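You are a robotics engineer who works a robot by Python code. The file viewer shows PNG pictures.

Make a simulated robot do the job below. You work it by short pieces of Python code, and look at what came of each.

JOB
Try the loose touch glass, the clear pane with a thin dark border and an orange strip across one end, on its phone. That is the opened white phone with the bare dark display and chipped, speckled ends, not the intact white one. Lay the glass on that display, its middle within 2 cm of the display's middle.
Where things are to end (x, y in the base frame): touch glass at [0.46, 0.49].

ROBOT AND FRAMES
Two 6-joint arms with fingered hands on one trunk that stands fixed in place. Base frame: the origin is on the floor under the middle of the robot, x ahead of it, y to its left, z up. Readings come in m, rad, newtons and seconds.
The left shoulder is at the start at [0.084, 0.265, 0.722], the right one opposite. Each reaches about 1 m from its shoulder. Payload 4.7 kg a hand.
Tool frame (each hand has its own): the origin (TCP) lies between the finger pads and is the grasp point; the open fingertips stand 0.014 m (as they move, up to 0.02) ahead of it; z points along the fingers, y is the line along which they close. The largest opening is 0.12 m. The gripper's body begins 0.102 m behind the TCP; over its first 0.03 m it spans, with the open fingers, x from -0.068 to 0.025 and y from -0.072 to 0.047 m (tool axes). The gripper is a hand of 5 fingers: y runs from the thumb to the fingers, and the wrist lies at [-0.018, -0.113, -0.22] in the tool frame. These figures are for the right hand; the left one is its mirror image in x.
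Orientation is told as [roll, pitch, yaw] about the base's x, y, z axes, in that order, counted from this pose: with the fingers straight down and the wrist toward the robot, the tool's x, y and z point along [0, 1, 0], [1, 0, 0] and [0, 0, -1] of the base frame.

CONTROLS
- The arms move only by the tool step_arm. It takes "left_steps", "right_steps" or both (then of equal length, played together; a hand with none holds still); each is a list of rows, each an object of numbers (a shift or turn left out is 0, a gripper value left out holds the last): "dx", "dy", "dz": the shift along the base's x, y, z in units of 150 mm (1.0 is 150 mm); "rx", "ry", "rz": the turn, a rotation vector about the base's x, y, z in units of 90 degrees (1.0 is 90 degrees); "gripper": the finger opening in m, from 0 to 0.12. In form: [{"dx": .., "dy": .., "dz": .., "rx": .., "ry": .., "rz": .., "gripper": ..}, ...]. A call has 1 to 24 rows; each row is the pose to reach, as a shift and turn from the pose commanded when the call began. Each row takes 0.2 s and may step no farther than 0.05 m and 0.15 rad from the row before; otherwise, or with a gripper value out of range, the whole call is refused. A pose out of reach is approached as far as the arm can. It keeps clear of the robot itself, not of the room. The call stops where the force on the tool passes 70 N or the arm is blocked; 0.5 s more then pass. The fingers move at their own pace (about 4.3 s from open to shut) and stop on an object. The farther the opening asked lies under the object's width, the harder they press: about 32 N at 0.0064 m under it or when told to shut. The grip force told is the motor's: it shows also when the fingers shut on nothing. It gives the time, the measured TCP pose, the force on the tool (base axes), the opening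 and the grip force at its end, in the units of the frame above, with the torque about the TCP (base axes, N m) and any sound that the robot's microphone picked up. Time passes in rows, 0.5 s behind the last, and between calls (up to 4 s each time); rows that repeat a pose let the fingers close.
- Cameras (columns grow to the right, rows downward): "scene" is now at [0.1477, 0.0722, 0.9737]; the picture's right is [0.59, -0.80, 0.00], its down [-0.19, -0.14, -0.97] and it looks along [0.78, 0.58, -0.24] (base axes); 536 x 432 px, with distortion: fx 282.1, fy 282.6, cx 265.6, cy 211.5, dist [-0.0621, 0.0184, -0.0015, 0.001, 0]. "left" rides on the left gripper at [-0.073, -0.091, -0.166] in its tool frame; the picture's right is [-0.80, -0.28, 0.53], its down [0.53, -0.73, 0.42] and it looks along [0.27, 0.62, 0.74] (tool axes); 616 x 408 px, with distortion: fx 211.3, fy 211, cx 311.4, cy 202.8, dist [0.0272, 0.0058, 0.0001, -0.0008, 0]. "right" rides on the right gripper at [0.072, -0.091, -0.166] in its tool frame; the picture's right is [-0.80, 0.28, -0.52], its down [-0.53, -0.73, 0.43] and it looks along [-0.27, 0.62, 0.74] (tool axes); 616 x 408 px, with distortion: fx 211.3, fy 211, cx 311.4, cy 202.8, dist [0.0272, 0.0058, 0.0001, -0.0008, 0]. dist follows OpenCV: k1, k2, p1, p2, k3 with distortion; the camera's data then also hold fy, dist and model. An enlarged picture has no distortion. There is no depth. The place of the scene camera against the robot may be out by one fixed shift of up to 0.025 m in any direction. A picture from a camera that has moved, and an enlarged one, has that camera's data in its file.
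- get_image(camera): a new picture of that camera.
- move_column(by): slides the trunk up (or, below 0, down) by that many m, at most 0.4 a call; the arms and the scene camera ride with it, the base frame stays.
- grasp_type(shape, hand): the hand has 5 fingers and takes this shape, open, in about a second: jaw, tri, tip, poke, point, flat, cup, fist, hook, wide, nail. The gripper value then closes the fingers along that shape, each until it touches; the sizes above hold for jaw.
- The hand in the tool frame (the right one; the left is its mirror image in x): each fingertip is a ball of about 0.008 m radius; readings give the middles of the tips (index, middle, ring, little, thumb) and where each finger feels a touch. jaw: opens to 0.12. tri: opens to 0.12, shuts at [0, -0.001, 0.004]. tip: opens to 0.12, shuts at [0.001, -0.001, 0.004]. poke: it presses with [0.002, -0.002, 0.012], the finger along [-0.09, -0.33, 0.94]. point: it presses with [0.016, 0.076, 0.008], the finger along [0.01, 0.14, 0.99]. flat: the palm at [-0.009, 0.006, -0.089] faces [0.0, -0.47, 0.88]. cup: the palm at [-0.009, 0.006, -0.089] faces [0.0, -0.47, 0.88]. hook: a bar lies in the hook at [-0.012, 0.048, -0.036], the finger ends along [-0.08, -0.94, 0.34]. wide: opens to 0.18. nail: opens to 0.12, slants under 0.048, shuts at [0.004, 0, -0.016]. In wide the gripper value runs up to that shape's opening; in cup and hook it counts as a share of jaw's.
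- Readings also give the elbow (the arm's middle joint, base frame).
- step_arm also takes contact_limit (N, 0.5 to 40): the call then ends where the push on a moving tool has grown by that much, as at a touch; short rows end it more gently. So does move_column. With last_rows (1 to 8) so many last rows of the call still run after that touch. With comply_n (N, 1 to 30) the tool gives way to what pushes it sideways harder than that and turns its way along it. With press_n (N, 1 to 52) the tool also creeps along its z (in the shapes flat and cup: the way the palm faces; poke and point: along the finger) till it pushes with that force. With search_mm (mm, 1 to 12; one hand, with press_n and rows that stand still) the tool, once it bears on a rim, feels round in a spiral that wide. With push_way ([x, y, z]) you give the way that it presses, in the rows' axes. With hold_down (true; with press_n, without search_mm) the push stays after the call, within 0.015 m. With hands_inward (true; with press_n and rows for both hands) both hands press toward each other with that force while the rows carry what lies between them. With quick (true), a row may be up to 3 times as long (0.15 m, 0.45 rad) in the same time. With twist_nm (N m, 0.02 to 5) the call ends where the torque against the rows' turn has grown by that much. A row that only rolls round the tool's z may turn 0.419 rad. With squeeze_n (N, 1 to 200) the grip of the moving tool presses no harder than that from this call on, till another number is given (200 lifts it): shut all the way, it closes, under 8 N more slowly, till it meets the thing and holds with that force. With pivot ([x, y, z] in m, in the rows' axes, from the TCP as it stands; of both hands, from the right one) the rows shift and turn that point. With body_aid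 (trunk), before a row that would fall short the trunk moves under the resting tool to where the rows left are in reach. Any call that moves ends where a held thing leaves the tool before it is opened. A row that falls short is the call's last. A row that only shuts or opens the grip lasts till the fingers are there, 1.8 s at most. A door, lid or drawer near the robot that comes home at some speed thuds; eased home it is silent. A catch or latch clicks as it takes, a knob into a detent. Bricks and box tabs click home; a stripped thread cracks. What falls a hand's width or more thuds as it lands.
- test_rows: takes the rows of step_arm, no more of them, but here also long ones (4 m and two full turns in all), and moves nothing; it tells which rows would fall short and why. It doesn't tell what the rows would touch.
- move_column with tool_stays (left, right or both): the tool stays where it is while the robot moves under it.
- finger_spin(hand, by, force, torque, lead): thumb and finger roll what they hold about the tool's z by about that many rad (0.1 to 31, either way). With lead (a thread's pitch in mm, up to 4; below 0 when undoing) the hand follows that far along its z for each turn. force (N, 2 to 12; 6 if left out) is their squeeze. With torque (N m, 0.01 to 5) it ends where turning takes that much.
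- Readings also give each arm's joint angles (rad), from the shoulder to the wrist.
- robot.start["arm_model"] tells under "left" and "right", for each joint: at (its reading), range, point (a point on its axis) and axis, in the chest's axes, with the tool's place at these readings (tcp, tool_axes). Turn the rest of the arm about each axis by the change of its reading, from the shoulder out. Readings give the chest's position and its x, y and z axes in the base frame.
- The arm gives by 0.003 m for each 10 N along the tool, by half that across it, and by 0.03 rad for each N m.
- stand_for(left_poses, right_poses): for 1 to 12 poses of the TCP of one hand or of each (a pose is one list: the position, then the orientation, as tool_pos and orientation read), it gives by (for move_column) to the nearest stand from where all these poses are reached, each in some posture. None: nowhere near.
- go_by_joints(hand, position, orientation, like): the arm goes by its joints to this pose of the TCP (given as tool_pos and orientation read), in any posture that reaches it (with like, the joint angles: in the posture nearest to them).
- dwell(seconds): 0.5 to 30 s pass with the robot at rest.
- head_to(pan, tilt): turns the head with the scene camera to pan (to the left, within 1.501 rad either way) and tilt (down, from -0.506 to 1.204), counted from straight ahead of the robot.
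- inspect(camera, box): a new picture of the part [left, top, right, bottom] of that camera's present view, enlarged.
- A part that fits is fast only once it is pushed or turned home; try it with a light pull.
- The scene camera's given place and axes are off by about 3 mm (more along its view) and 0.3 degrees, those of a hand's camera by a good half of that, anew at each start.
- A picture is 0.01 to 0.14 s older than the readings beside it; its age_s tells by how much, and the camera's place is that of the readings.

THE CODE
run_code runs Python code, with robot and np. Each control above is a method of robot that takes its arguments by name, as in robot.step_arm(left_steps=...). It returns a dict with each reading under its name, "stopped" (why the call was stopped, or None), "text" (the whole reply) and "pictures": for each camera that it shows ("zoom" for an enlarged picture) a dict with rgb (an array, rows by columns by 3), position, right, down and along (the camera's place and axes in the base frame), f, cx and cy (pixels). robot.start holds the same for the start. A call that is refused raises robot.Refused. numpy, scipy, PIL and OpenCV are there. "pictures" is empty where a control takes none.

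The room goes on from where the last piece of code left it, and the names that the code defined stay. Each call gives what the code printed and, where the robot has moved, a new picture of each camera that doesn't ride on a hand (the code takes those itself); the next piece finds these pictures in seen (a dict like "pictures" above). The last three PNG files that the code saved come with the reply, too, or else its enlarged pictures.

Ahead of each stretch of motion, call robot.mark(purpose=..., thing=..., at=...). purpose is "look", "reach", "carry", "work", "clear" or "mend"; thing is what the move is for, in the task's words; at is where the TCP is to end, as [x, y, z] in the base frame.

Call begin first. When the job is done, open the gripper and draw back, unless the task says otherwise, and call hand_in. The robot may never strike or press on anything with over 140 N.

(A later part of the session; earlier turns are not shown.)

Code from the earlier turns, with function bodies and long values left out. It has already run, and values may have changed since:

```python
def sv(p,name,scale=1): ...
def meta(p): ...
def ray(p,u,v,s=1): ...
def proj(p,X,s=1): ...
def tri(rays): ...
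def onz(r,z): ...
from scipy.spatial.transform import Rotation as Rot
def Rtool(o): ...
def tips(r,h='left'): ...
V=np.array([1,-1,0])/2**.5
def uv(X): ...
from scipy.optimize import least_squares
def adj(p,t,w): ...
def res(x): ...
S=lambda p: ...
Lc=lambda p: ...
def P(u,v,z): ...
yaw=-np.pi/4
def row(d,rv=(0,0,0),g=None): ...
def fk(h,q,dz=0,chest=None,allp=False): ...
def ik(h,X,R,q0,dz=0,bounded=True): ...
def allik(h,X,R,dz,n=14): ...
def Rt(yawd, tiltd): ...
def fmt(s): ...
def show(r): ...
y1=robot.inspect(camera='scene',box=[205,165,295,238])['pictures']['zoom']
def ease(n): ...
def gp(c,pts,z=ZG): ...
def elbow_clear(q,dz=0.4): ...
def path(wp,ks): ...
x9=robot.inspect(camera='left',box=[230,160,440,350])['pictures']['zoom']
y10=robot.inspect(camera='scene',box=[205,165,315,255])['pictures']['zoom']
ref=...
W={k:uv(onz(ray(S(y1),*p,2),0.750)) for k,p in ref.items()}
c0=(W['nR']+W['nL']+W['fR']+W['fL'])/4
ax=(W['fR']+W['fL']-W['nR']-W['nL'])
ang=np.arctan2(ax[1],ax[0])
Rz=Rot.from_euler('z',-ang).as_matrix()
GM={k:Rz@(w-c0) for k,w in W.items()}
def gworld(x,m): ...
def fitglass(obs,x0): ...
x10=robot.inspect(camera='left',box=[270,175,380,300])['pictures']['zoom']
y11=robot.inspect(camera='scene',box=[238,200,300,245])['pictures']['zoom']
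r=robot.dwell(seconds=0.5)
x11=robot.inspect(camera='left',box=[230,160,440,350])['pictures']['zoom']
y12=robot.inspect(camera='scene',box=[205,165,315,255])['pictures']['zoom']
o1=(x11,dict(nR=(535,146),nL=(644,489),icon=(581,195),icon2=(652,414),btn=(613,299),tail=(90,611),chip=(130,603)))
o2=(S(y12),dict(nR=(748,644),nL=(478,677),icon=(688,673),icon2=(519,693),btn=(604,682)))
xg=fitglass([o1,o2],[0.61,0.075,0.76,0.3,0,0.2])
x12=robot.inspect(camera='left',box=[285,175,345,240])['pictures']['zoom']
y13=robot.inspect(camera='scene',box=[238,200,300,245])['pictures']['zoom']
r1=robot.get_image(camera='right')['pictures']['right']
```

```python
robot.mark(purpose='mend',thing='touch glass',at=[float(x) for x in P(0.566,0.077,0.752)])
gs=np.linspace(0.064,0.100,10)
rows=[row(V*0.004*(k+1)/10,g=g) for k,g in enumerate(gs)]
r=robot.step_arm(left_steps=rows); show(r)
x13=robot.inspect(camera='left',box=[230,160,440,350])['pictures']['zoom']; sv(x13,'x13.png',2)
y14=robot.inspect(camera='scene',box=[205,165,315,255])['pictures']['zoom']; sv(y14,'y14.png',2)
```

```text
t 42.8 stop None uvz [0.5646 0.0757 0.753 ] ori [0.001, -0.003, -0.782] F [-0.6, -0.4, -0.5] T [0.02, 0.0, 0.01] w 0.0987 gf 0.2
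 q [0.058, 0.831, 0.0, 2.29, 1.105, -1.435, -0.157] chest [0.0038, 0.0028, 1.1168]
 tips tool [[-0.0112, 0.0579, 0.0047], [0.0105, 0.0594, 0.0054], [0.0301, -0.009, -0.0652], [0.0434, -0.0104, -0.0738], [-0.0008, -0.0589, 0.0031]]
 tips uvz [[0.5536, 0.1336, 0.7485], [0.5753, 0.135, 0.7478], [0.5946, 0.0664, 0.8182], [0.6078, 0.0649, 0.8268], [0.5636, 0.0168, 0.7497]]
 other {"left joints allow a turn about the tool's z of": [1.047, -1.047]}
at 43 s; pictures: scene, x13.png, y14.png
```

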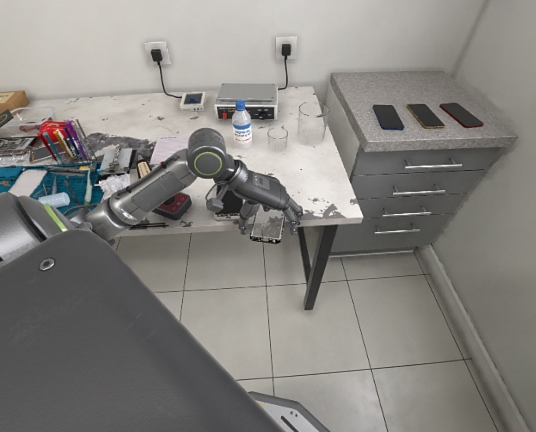

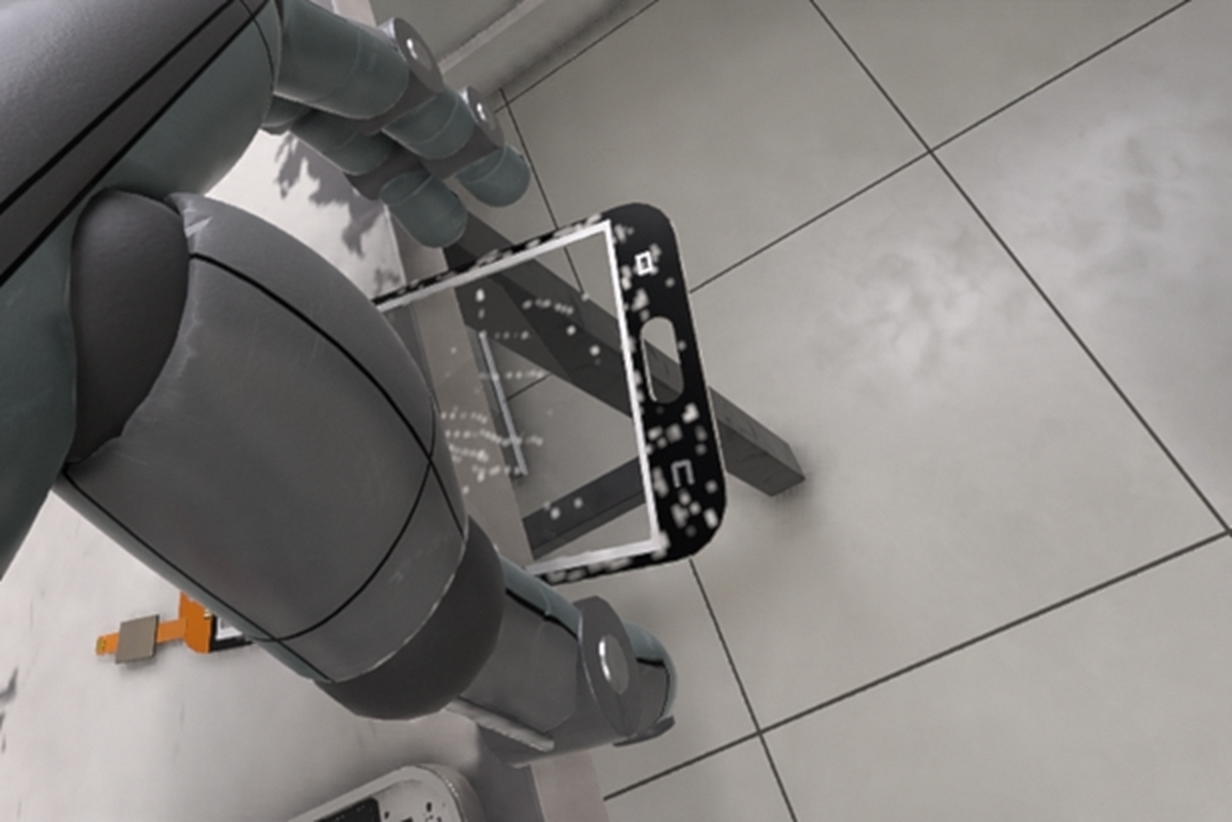

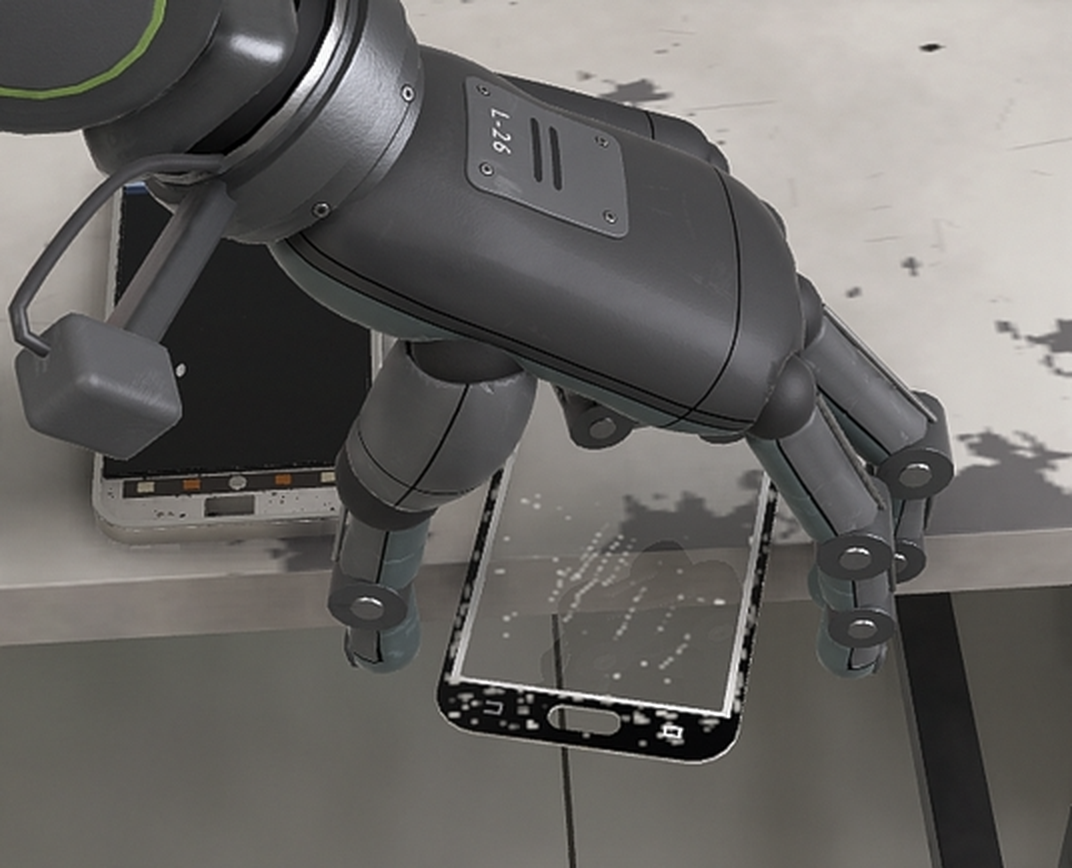

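```python
o1=(x13,dict(nR=(610,221),nL=(659,549),fL=(215,637),icon=(645,264),icon2=(682,474),btn=(661,360),tail=(96,646),chip=(137,639),oL=(209,651)))
o2=(S(y14),dict(nR=(729,717),nL=(451,680),icon=(672,733),icon2=(494,709),btn=(584,720)))
xg=fitglass([o1],[0.61,0.075,0.76,0,0,0.2])
fitglass([o1,o2],xg)
gp(*o1,z=0.750);gp(*o2,z=0.750)
for X in tips(r)[[0,1,4]]: print(proj(S(y14),X,2),proj(x13,X,2))
x14=robot.inspect(camera='left',box=[285,180,345,245])['pictures']['zoom']; sv(x14,'x14.png',2)
y15=robot.inspect(camera='scene',box=[235,203,305,248])['pictures']['zoom']; sv(y15,'y15.png',2)
for X in tips(r)[[0,1,4]]: print(proj(S(y15),X,2),proj(x14,X,2),'px/mm',2*x14['f']/((X-x14['position'])@x14['along'])/1000)
rr=robot.inspect(camera='right',box=[0,310,80,408])['pictures']['zoom']; sv(rr,'rr.png',2)
```

```text
centre [0.5991 0.0808 0.7513] roll,pitch,yaw(uv frame) deg [-1.1911 -0.0107 13.6397] rms mm 0.26
   nL [0.5385 0.0271 0.7521]
   nR [0.5206 0.1009 0.7505]
   fL [0.6775 0.0608 0.7521]
   fR [0.6596 0.1346 0.7506]
centre [0.5991 0.0813 0.7493] roll,pitch,yaw(uv frame) deg [-0.1996 -1.903  13.399 ] rms mm 1.29
   nL [0.5384 0.0278 0.7471]
   nR [0.5208 0.1017 0.7468]
   fL [0.6775 0.0609 0.7518]
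   fR [0.6599 0.1349 0.7515]
   nR [0.536  0.1024 0.75  ]
   nL [0.5529 0.034  0.75  ]
   fL [0.6646 0.0611 0.75  ]
   icon [0.5328 0.088  0.75  ]
   icon2 [0.5433 0.0443 0.75  ]
   btn [0.5381 0.0667 0.75  ]
   tail [0.7058 0.0747 0.75  ]
   chip [0.6908 0.0707 0.75  ]
   oL [0.6668 0.0588 0.75  ]
   nR [0.5329 0.1016 0.75  ]
   nL [0.5487 0.0334 0.75  ]
   icon [0.529  0.0872 0.75  ]
   icon2 [0.5391 0.0438 0.75  ]
   btn [0.5343 0.0658 0.75  ]
[846.8682 646.8846] [513.1745 166.367 ]
[841.6559 581.016 ] [446.1982 208.0648]
[383.5847 636.5842] [644.7767 669.8971]
[877.0444 535.8782] [565.5308 228.1564] px/mm 11.418879791448992
[868.7562 431.1376] [371.8181 348.7571] px/mm 11.07636063778926
[140.3567 519.4991] [ 946.1589 1684.4967] px/mm 16.385400126581015
at 43 s; pictures: x14.png, y15.png, rr.png
```

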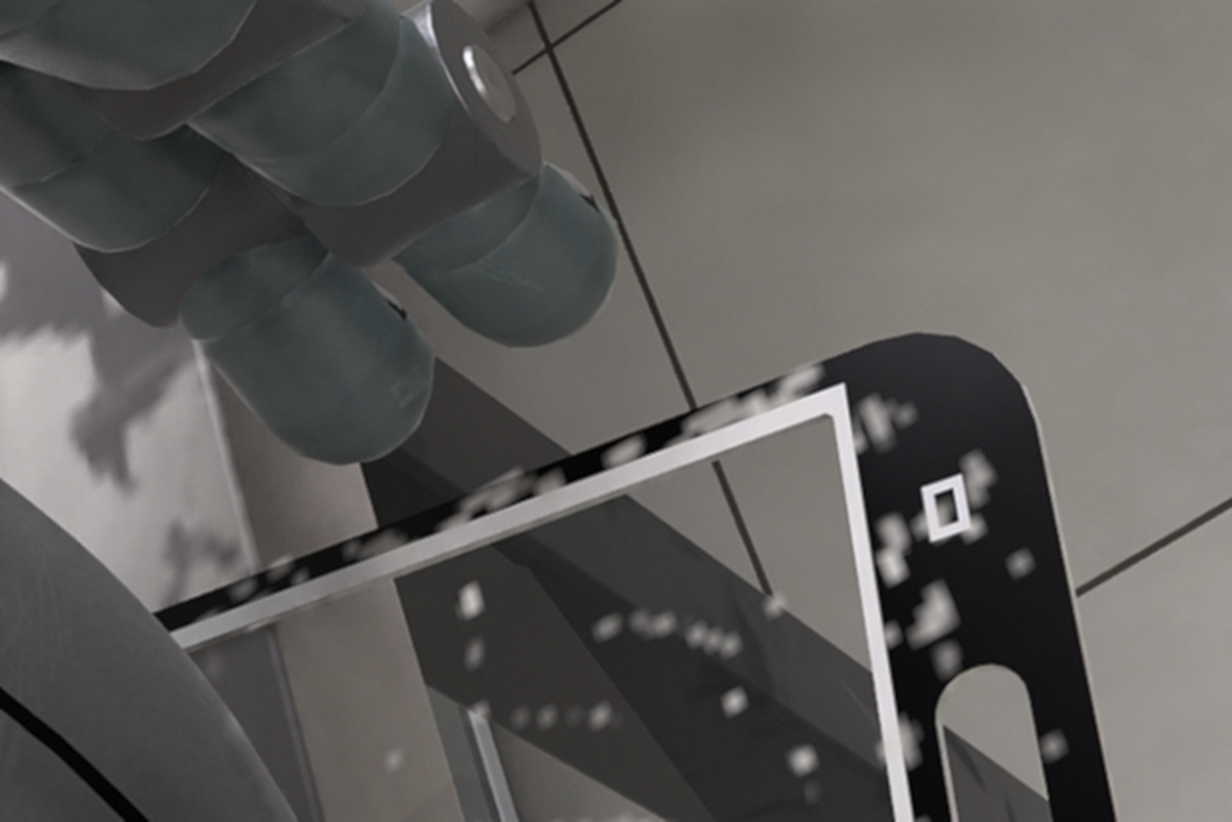

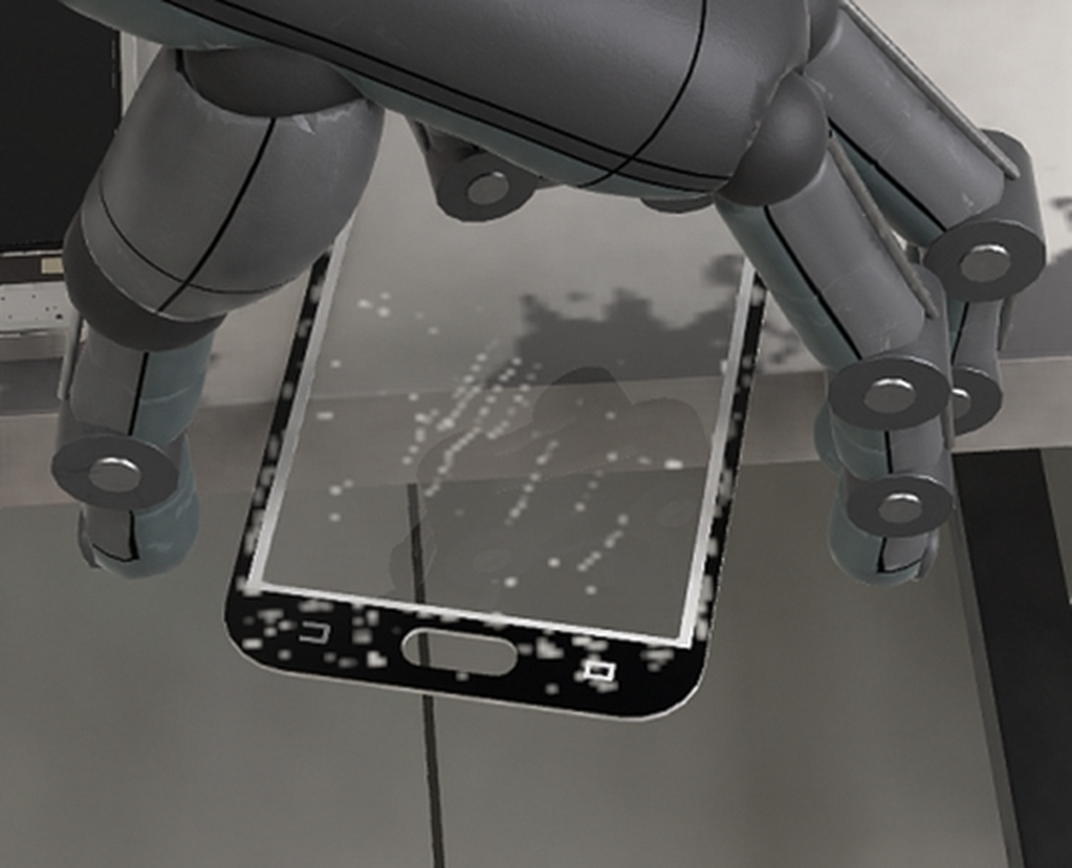

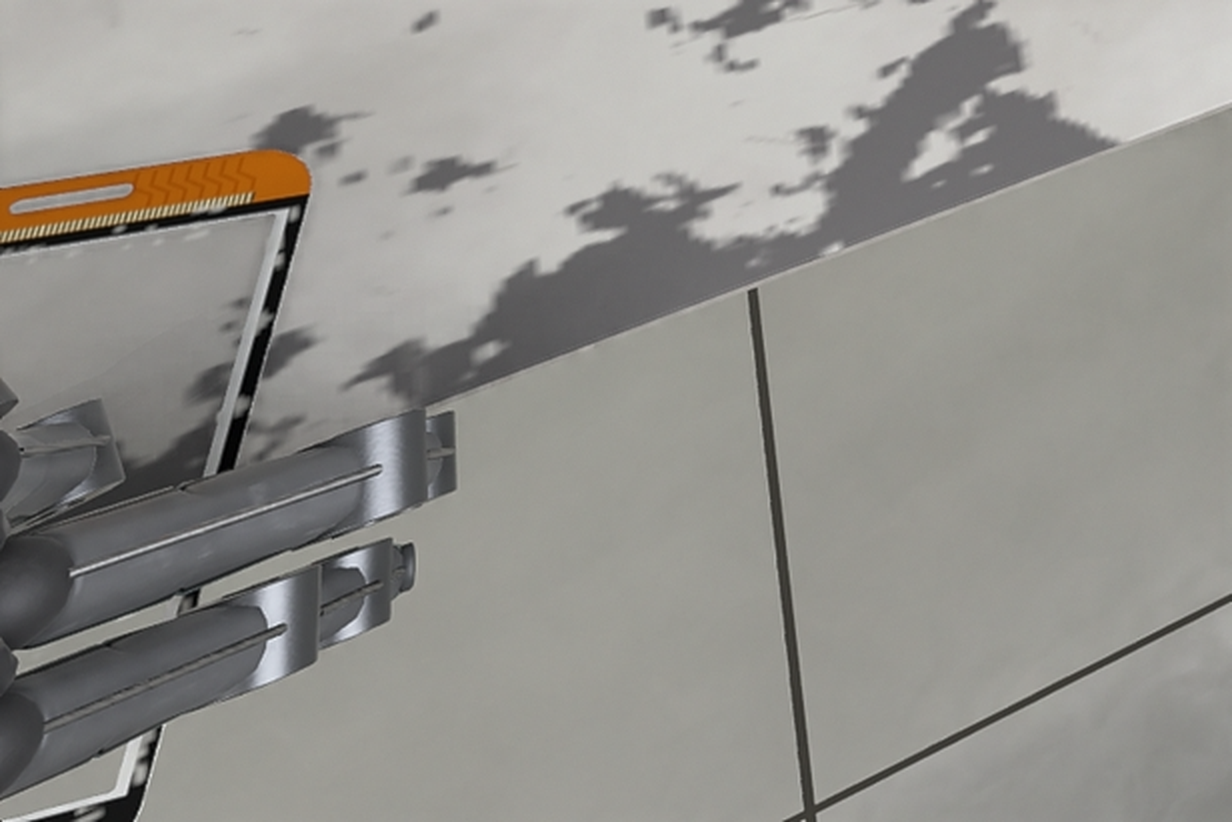

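```python
gp(S(y15),dict(e1=(240,400),e2=(600,383),e3=(1060,357)),z=0.7495)
cur=np.array(r['left_tool_pos']); Rc=Rtool([0,0,yaw])
Rg=Rtool([0,0,np.radians(-58.6)])
ax_x,ax_y=Rg[:,0],Rg[:,1]
Rg=Rot.from_rotvec(-0.015*ax_x).as_matrix()@Rot.from_rotvec(-0.06*ax_y).as_matrix()@Rg
nom=np.array([[-0.0105,0.046,0.0048],[0.010,0.046,0.0048],[0,-0.047,0.003]])
T=P(0.5598,0.0722,0.7545)
print([uv(T+Rg@n) for n in nom])
rv=Rot.from_matrix(Rg@Rc.T).as_rotvec()
d=T-P(0.5655,0.076,0.7526)
rows=[row(d*s,rv*s,g=0.084) for s in ease(5)]
print(robot.test_rows(left_steps=rows)['text'])
zz=[(T+Rg@n)[2] for n in nom]; assert zz[1]<zz[0] and abs(zz[2]-0.7507)<0.0006
robot.mark(purpose='mend',thing='touch glass',at=[float(x) for x in T])
r=robot.step_arm(left_steps=rows,squeeze_n=4); show(r)
x15=robot.inspect(camera='left',box=[230,160,440,350])['pictures']['zoom']; sv(x15,'x15.png',2)
y16=robot.inspect(camera='scene',box=[235,203,305,248])['pictures']['zoom']; sv(y16,'y16.png',2)
```

```text
e1 [0.5871 0.0333 0.7495]
   e2 [0.5868 0.0921 0.7495]
   e3 [0.5873 0.168  0.7495]
[array([0.5385, 0.1144, 0.751 ]), array([0.5584, 0.1193, 0.7498]), array([0.5707, 0.0265, 0.7508])]
every row is in reach
left fingertips at the last pose, as now bent (base frame): [[0.467, 0.289, 0.75], [0.486, 0.299, 0.749], [0.471, 0.371, 0.818], [0.482, 0.379, 0.825], [0.416, 0.395, 0.75]]
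t 44.4 stop None uvz [0.56   0.0711 0.7538] ori [-0.061, -0.015, -1.023] F [-0.7, 0.7, -0.5] T [-0.03, 0.05, 0.02] w 0.0837 gf 0.0
 q [0.094, 0.859, 0.0, 2.187, 1.34, -1.457, -0.403] chest [0.0039, 0.0028, 1.1168]
 tips tool [[-0.0104, 0.0502, 0.0051], [0.0097, 0.0494, 0.0046], [0.0291, -0.0088, -0.0648], [0.0437, -0.0097, -0.0743], [0.0004, -0.0515, 0.0031]]
 tips uvz [[0.5377, 0.1174, 0.7501], [0.5575, 0.1214, 0.7494], [0.5943, 0.0694, 0.8166], [0.6093, 0.0719, 0.8251], [0.5723, 0.0211, 0.7499]]
 other {"left joints allow a turn about the tool's z of": [0.873, -1.222]}
at 44 s; pictures: scene, x15.png, y16.png
```

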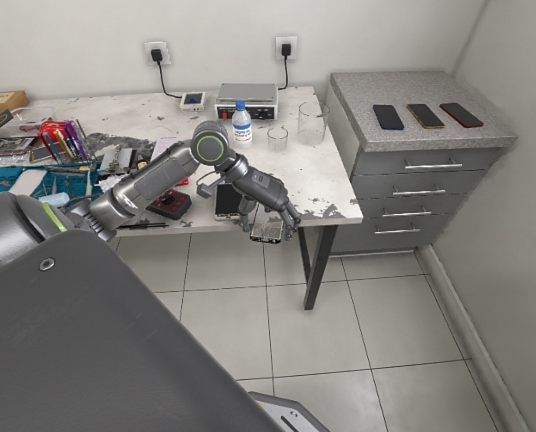

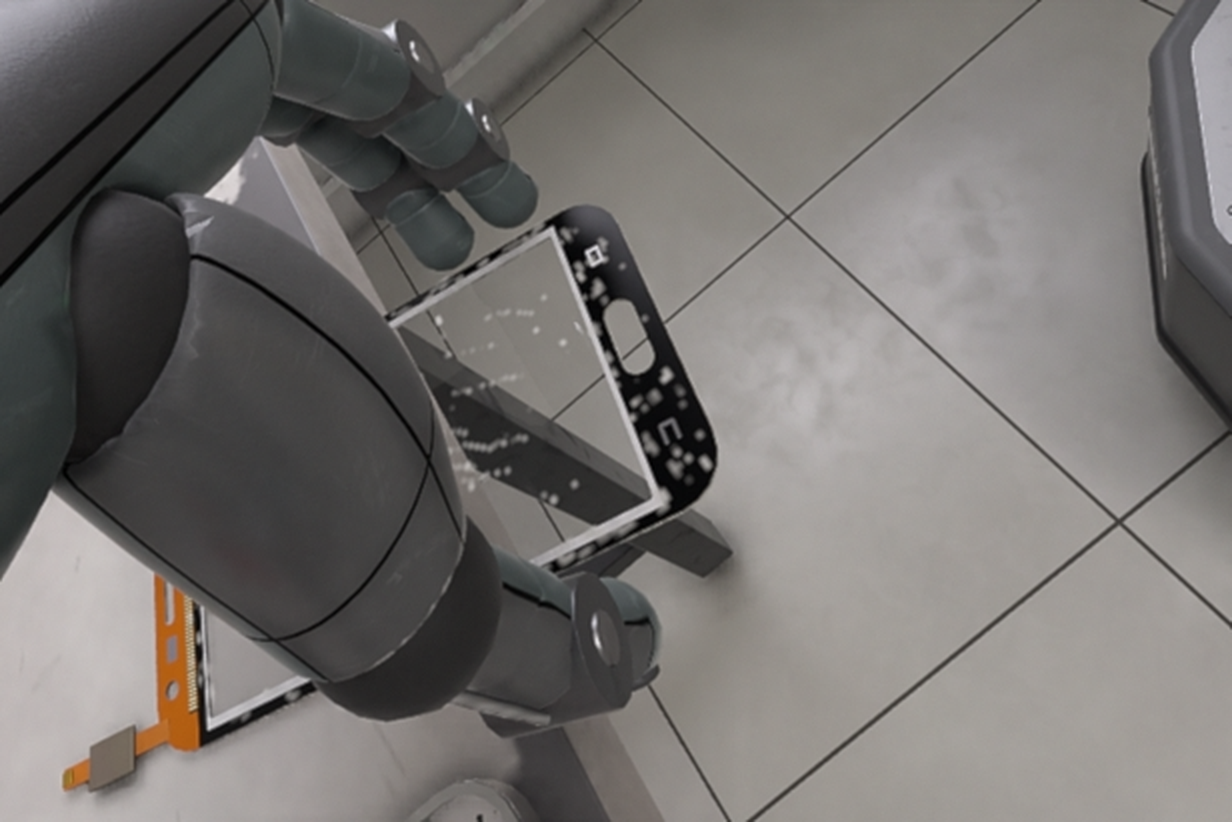

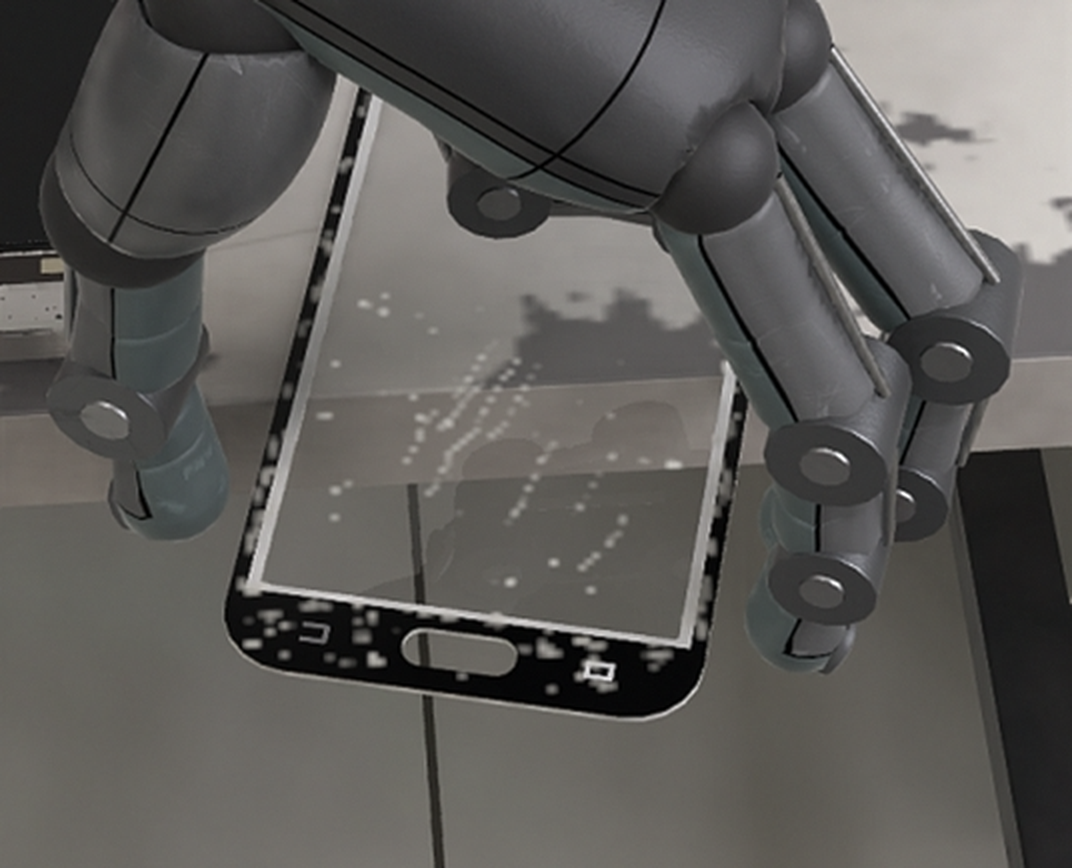

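```python
x16=robot.inspect(camera='left',box=[285,190,340,240])['pictures']['zoom']; sv(x16,'x16.png',2)
y17=robot.inspect(camera='scene',box=[270,222,300,246])['pictures']['zoom']; sv(y17,'y17.png',2)
rr=robot.inspect(camera='right',box=[0,350,60,408])['pictures']['zoom']; sv(rr,'rr.png',2)
o1=(x15,dict(nR=(553,226),nL=(664,502),fL=(208,731),icon=(595,256),icon2=(669,432),btn=(629,336),tail=(64,779),chip=(113,758),hole=(173,690),oL=(200,749)))
xg=fitglass([o1],[0.61,0.075,0.76,0,0,0.2]); gp(*o1,z=0.751)
for X in tips(r)[[0,1]]: print(proj(S(y17),X,2),proj(x16,X,2),'px/mm',2*x16['f']/((X-x16['position'])@x16['along'])/1000,2*y17['f']/((X-y17['position'])@y17['along'])/1000)
```

```text
centre [0.5985 0.0826 0.7518] roll,pitch,yaw(uv frame) deg [-0.7981  0.0894 13.7249] rms mm 0.34
   nL [0.5381 0.0287 0.7524]
   nR [0.52   0.1025 0.7514]
   fL [0.677  0.0626 0.7522]
   fR [0.6589 0.1365 0.7511]
   nR [0.5353 0.1041 0.751 ]
   nL [0.5515 0.0359 0.751 ]
   fL [0.6627 0.062  0.751 ]
   icon [0.532  0.0894 0.751 ]
   icon2 [0.5427 0.0459 0.751 ]
   btn [0.5372 0.068  0.751 ]
   tail [0.7036 0.0767 0.751 ]
   chip [0.6889 0.0724 0.751 ]
   hole [0.6691 0.0757 0.751 ]
   oL [0.6657 0.06   0.751 ]
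[576.3961 534.8738] [620.8951 262.9502] px/mm 15.073372958548328 12.12885687676144
[597.0321 343.7518] [380.8951 425.4666] px/mm 14.785571474231906 11.892774763828028
at 44 s; pictures: x16.png, y17.png, rr.png
```

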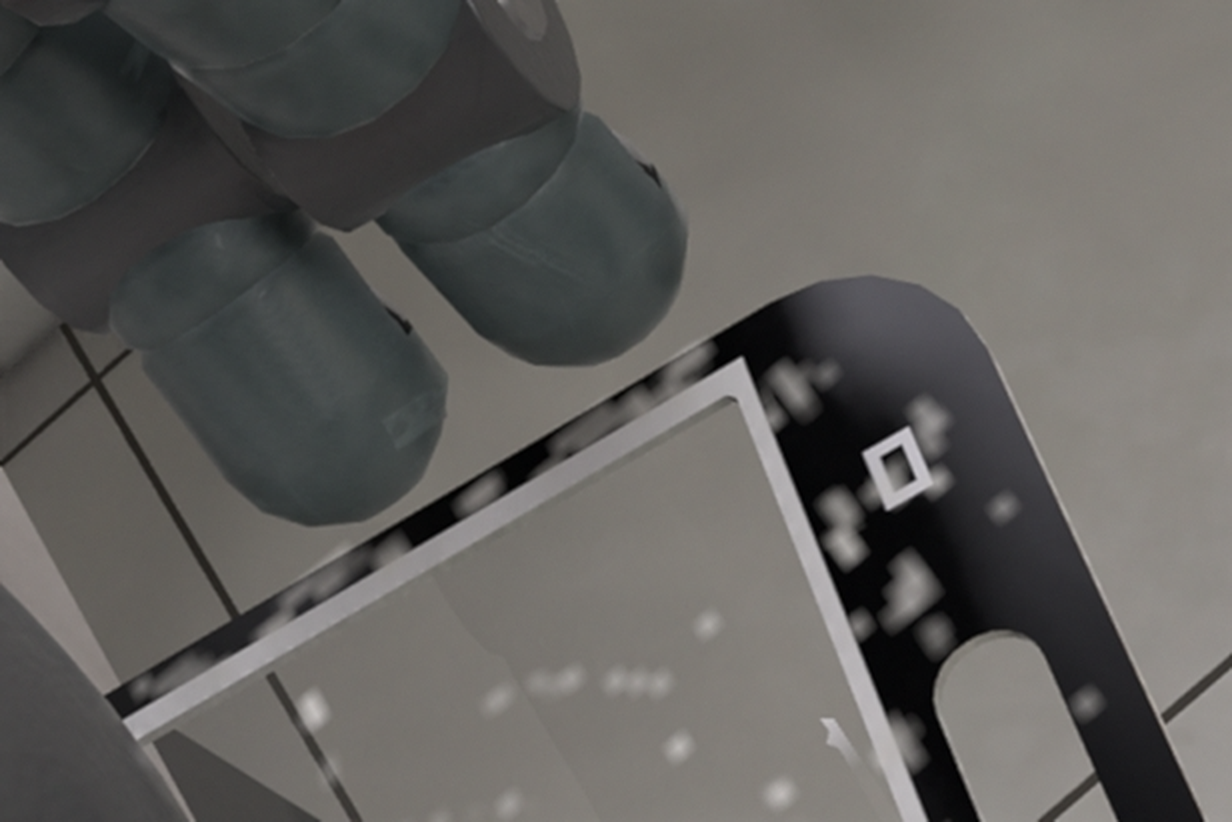

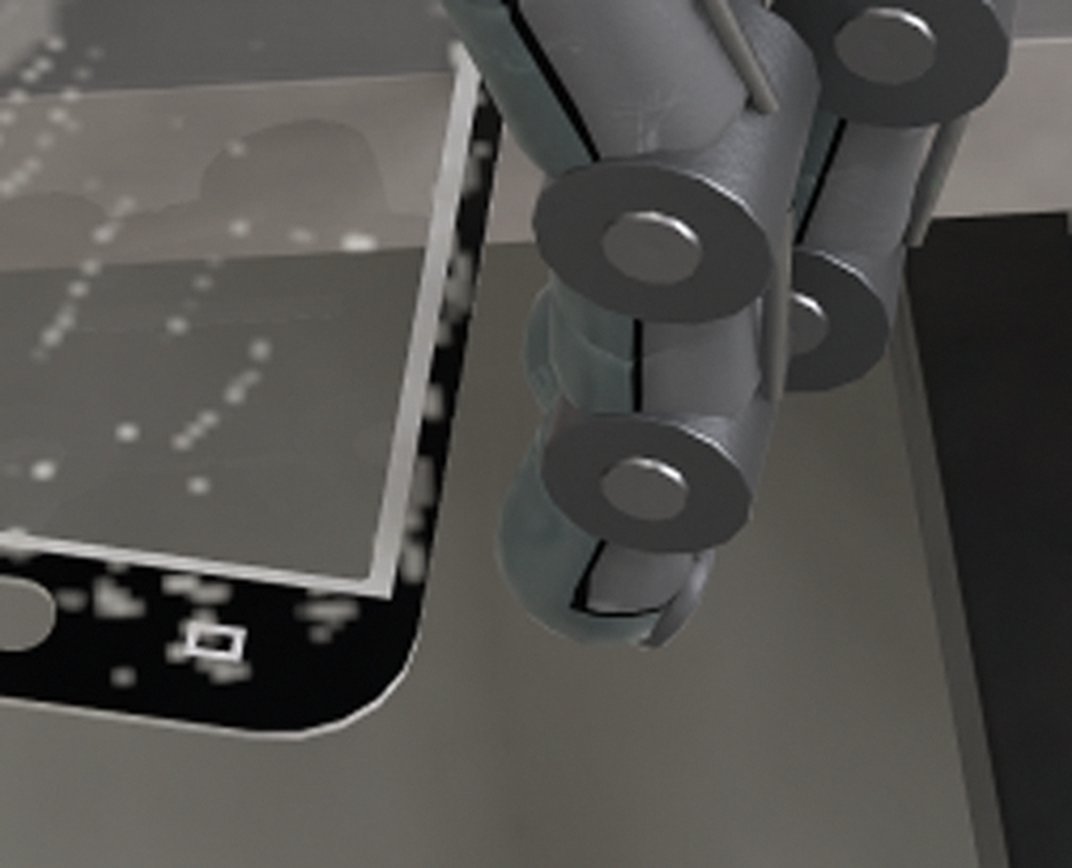

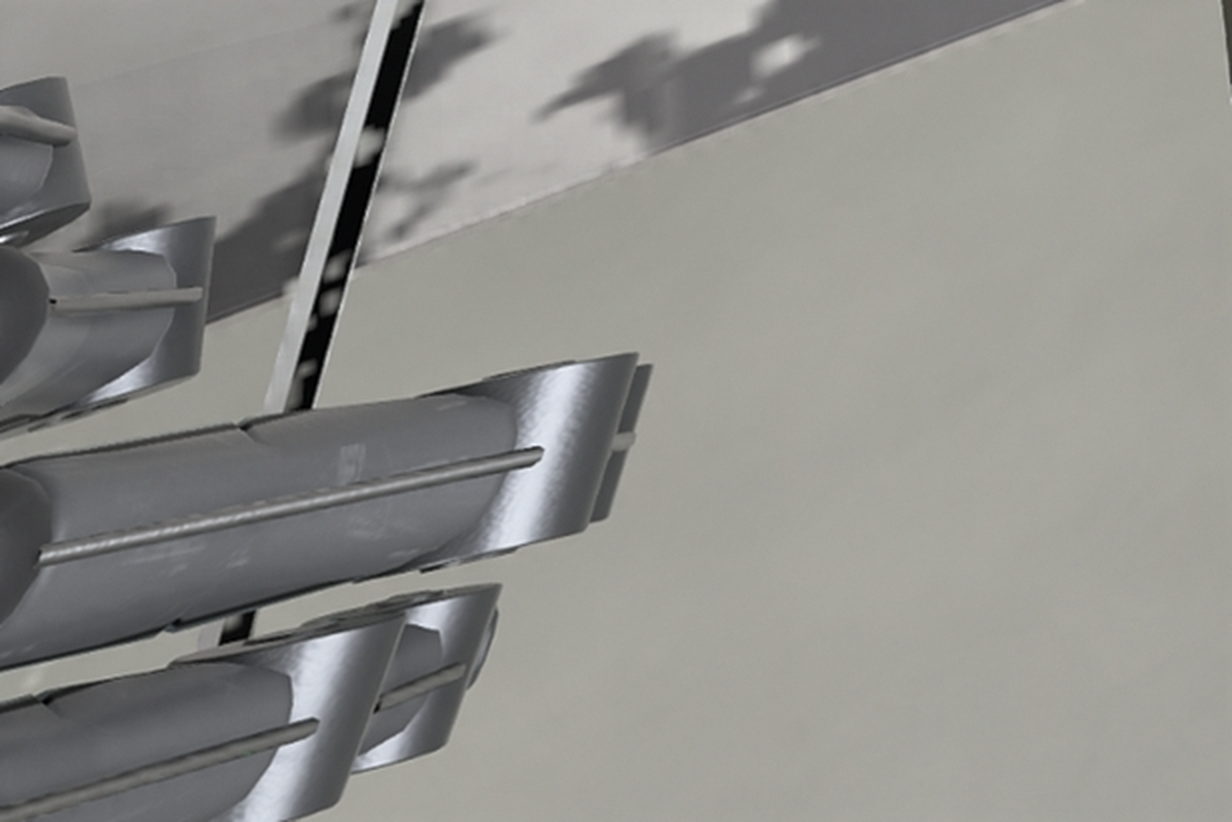

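```python
r=robot.step_arm(left_steps=[row((0,0,0),g=0.072)],squeeze_n=4); show(r)
x17=robot.inspect(camera='left',box=[230,160,440,350])['pictures']['zoom']; sv(x17,'x17.png',2)
x18=robot.inspect(camera='left',box=[285,190,340,240])['pictures']['zoom']; sv(x18,'x18.png',2)
y18=robot.inspect(camera='scene',box=[235,203,305,248])['pictures']['zoom']; sv(y18,'y18.png',2)
```

```text
t 45.6 stop None uvz [0.5601 0.0713 0.7535] ori [-0.061, -0.013, -1.024] F [0.1, -0.4, 1.2] T [0.01, -0.02, 0.0] w 0.0719 gf 2.8
 q [0.094, 0.859, 0.0, 2.187, 1.339, -1.459, -0.403] chest [0.0039, 0.0028, 1.1168]
 tips tool [[-0.0107, 0.0451, 0.0048], [0.0094, 0.0445, 0.0052], [0.0296, -0.0087, -0.072], [0.0437, -0.0086, -0.079], [0.0005, -0.0453, 0.0038]]
 tips uvz [[0.5388, 0.1126, 0.7499], [0.5584, 0.1168, 0.7483], [0.5953, 0.07, 0.8234], [0.6094, 0.0735, 0.8296], [0.5711, 0.0274, 0.7491]]
 other {'left_mean force': [0.1, 0.05, 0.1], 'left_touch': [[-0.011, 0.0379, 0.0056], [0.0097, 0.0378, 0.0039], None, None, [0.0006, -0.0376, 0.0033]], 'right_mean force': [0.05, 0.03, -0.08], "left joints allow a turn about the tool's z of": [0.873, -1.222]}
at 46 s; pictures: scene, x17.png, x18.png, y18.png
```

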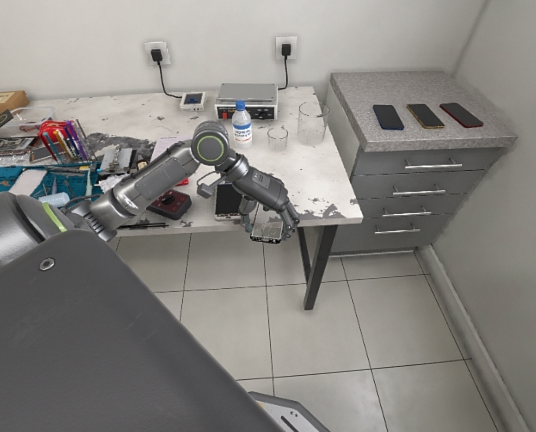

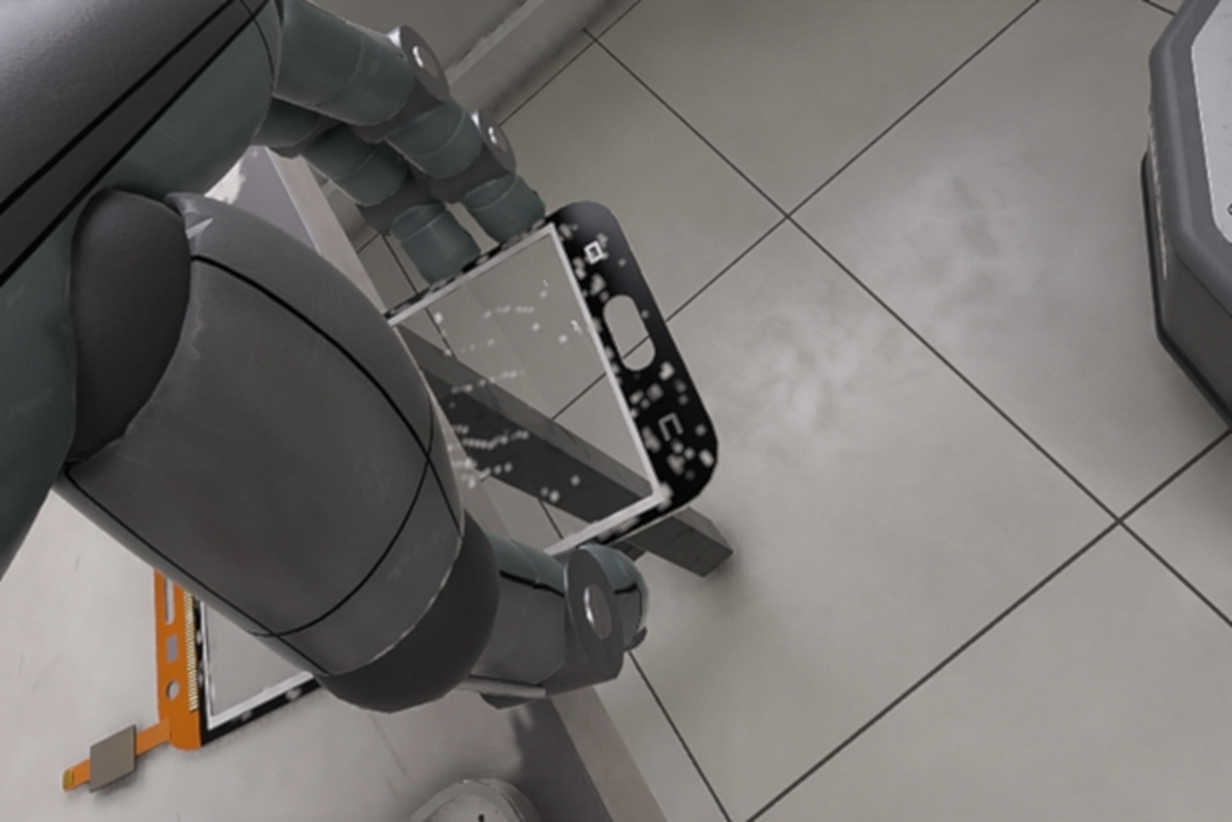

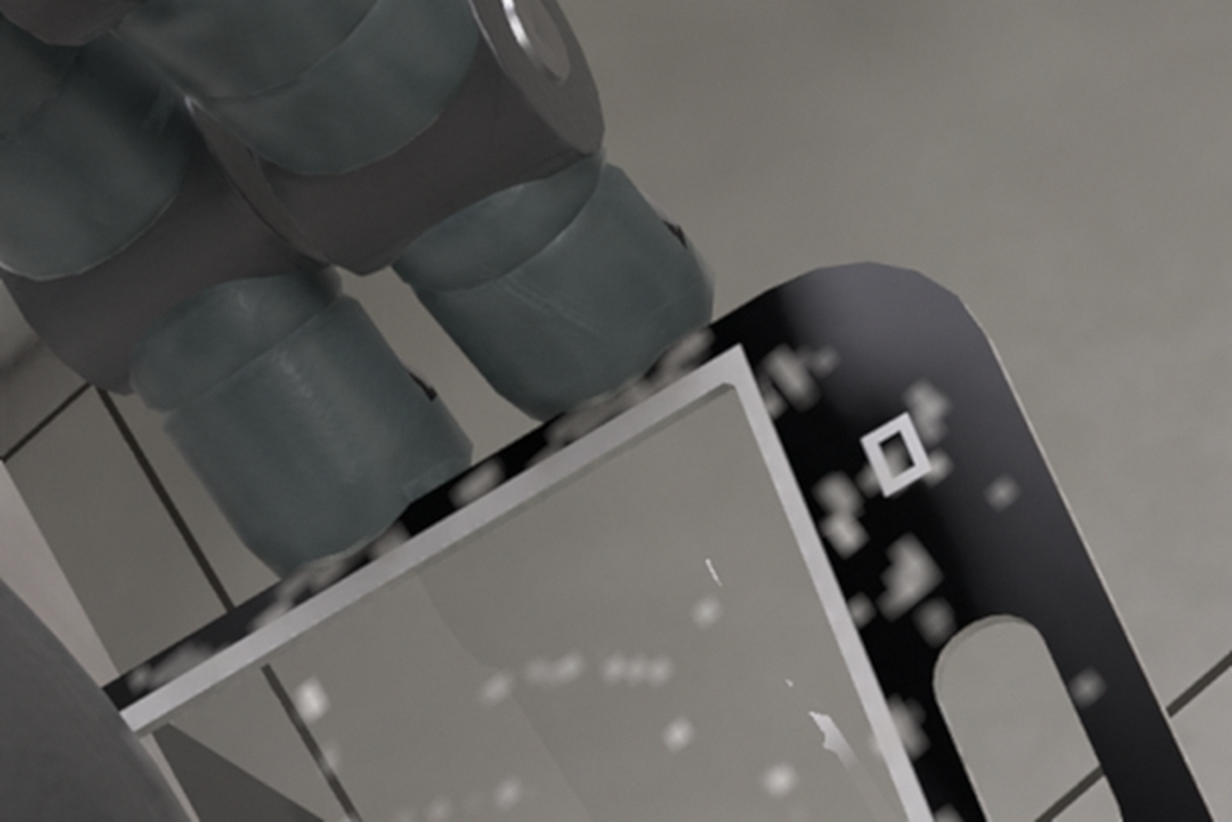

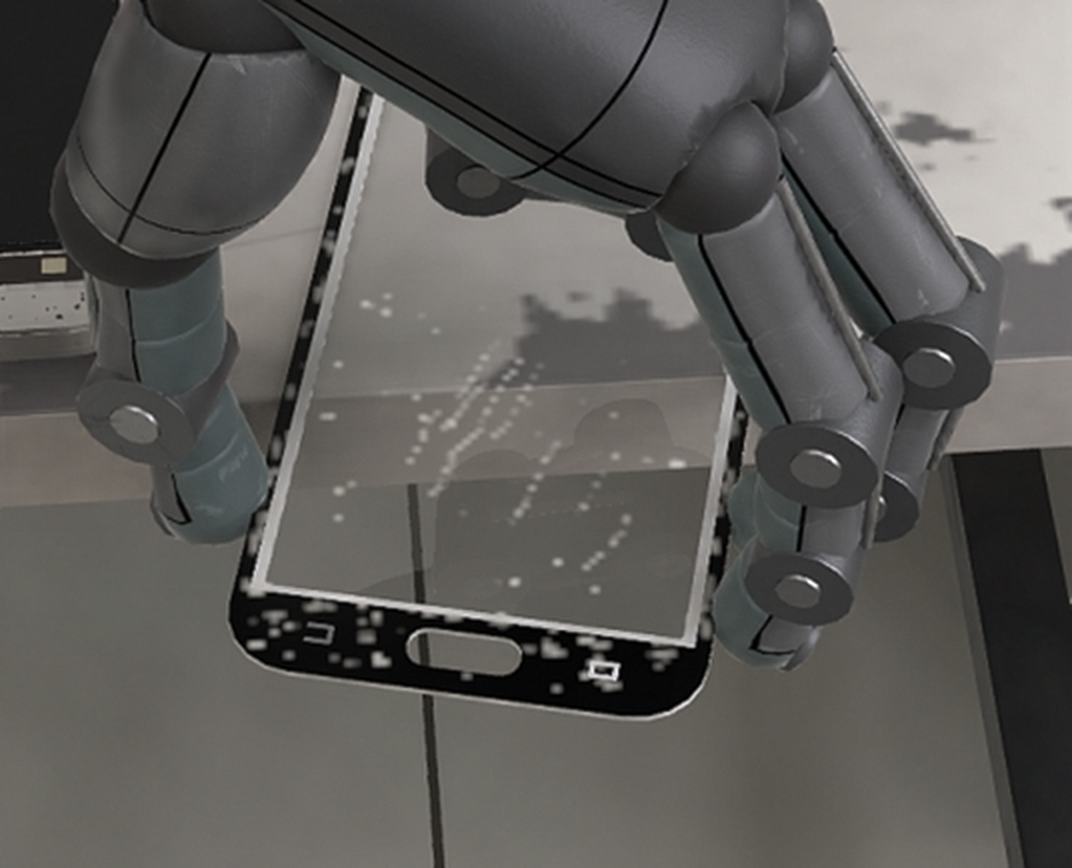

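```python
ph=dict(Lfar=(140,215),Lnear=(111,615),Rfar=(456,205),Rnear=(466,595),nearL=(170,657),nearR=(415,644),farL=(195,185),farR=(410,178),dfL=(151,225),dfR=(444,210),dnR=(456,571),dnL=(123,590),btn=(288,594))
PH={k:uv(onz(ray(S(y1),*p,2),0.7565)) for k,p in ph.items()}
pc=np.array([np.mean([PH[k][0] for k in('nearL','nearR','farL','farR')]),np.mean([PH[k][1] for k in('Lfar','Lnear','Rfar','Rnear')])])
dc=np.mean([PH[k] for k in('dfL','dfR','dnR','dnL')],0); print('phone',pc,'display',dc,PH['btn'],uv(onz(ray(S(y14),238,482,2),0.7565)))
def tailpos(p):
    im=np.asarray(p['rgb']).astype(int); m=(im[...,0]>1.45*im[...,1])&(im[...,1]>1.6*im[...,2])&(im[...,0]>90); m[:,150:]=0
    ys,xs=np.nonzero(m)
    if len(xs)<20: return np.array([-99,-99])
    s=xs<np.sort(xs)[5]+8; return np.array([xs[s].mean(),ys[s].mean()])*2
t0_=tailpos(x17)
xa=robot.inspect(camera='left',box=[230,160,440,350])['pictures']['zoom']; print('tail',t0_,tailpos(xa))
g0=np.array([0.560,0.0713,0.7537])
PT=np.array([pc[0]+0.0005-0.0365,pc[1]-0.001,0.7537+0.020]); print('PT',PT)
q,e,m=ik('left',P(*PT),Rot.from_euler('z',13.5,degrees=True).as_matrix()@Rg,r['left_joint angles'],0.4); print(q,e,m)
chg=np.abs(np.asarray(xa['rgb']).astype(float)-np.asarray(x17['rgb']))[90:280,200:370].mean(); print('change',chg)
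if np.linalg.norm(tailpos(xa)-t0_)<10 and chg<12 and e<1e-3:
    robot.mark(purpose='carry',thing='touch glass',at=[float(x) for x in P(PT[0],PT[1],0.766)])
    w1=g0+[0.012,0,0.026]
    pts=path([g0,g0+[0,0,0.004],g0+[0,0,0.015],w1],[0,1,3,5])
    r=robot.step_arm(left_steps=[row(P(*p)-P(*g0)) for p in pts]); show(r)
    xa=robot.inspect(camera='left',box=[230,160,440,350])['pictures']['zoom']; print('tail',tailpos(xa))
    tc=r.get('left_touch') or [None]*5
    if np.linalg.norm(tailpos(xa)-t0_)<22 and all(tc[i] is not None for i in(0,1,4)):
        pts=path([w1,[0.595,0.055,0.787],[0.625,0.0,0.787],[PT[0],PT[1],0.782],PT],[0,3,7,9,11])
        ss=np.r_[ease(9),1,1]
        r=robot.step_arm(left_steps=[row(P(*p)-P(*w1),(0,0,np.radians(13.5)*s)) for p,s in zip(pts,ss)]); show(r)
        xa=robot.inspect(camera='left',box=[230,160,440,350])['pictures']['zoom']; print('tail',tailpos(xa))
sv(xa,'xa.png',2)
y19=robot.inspect(camera='scene',box=[190,160,305,250])['pictures']['zoom']; sv(y19,'y19.png',2)
```

```text
phone [ 0.6682 -0.0206] display [ 0.6717 -0.0206  0.7565] [ 0.6114 -0.0206  0.7565] [ 0.6118 -0.0204  0.7565]
tail [ 78.7179 774.    ] [ 78.55 774.25]
PT [ 0.6322 -0.0216  0.7737]
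[-0.1527  1.294   0.      2.0751  1.5741 -0.9778 -0.4248] 8.933811811415875e-09 0.4381839864462864
change 9.265748194014447
t 47.3 stop stopped in row 5 (left hand): the held thing left the tool; the commanded pose is now the measured one uvz [0.5726 0.0714 0.7801] ori [-0.061, -0.017, -1.024] F [-0.1, 0.9, -0.1] T [0.01, -0.01, -0.02] w 0.071 gf 0.0
 q [0.134, 0.927, 0.0, 2.178, 1.407, -1.443, -0.374] chest [0.0039, 0.0029, 1.1168]
 tips tool [[-0.0108, 0.0438, 0.0051], [0.0094, 0.0445, 0.0052], [0.0298, -0.0082, -0.0656], [0.0439, -0.0102, -0.0742], [0.0005, -0.0453, 0.0038]]
 tips uvz [[0.5515, 0.1114, 0.7764], [0.5709, 0.1169, 0.7751], [0.6076, 0.0704, 0.8436], [0.6223, 0.0718, 0.8513], [0.5836, 0.0275, 0.7755]]
 other {"left joints allow a turn about the tool's z of": [0.873, -1.222], 'stopped in row 5 (left hand)': 'the held thing left the tool; the commanded pose is now the measured one'}
tail [179.1045 762.0597]
at 47 s; pictures: scene, xa.png, y19.png
```

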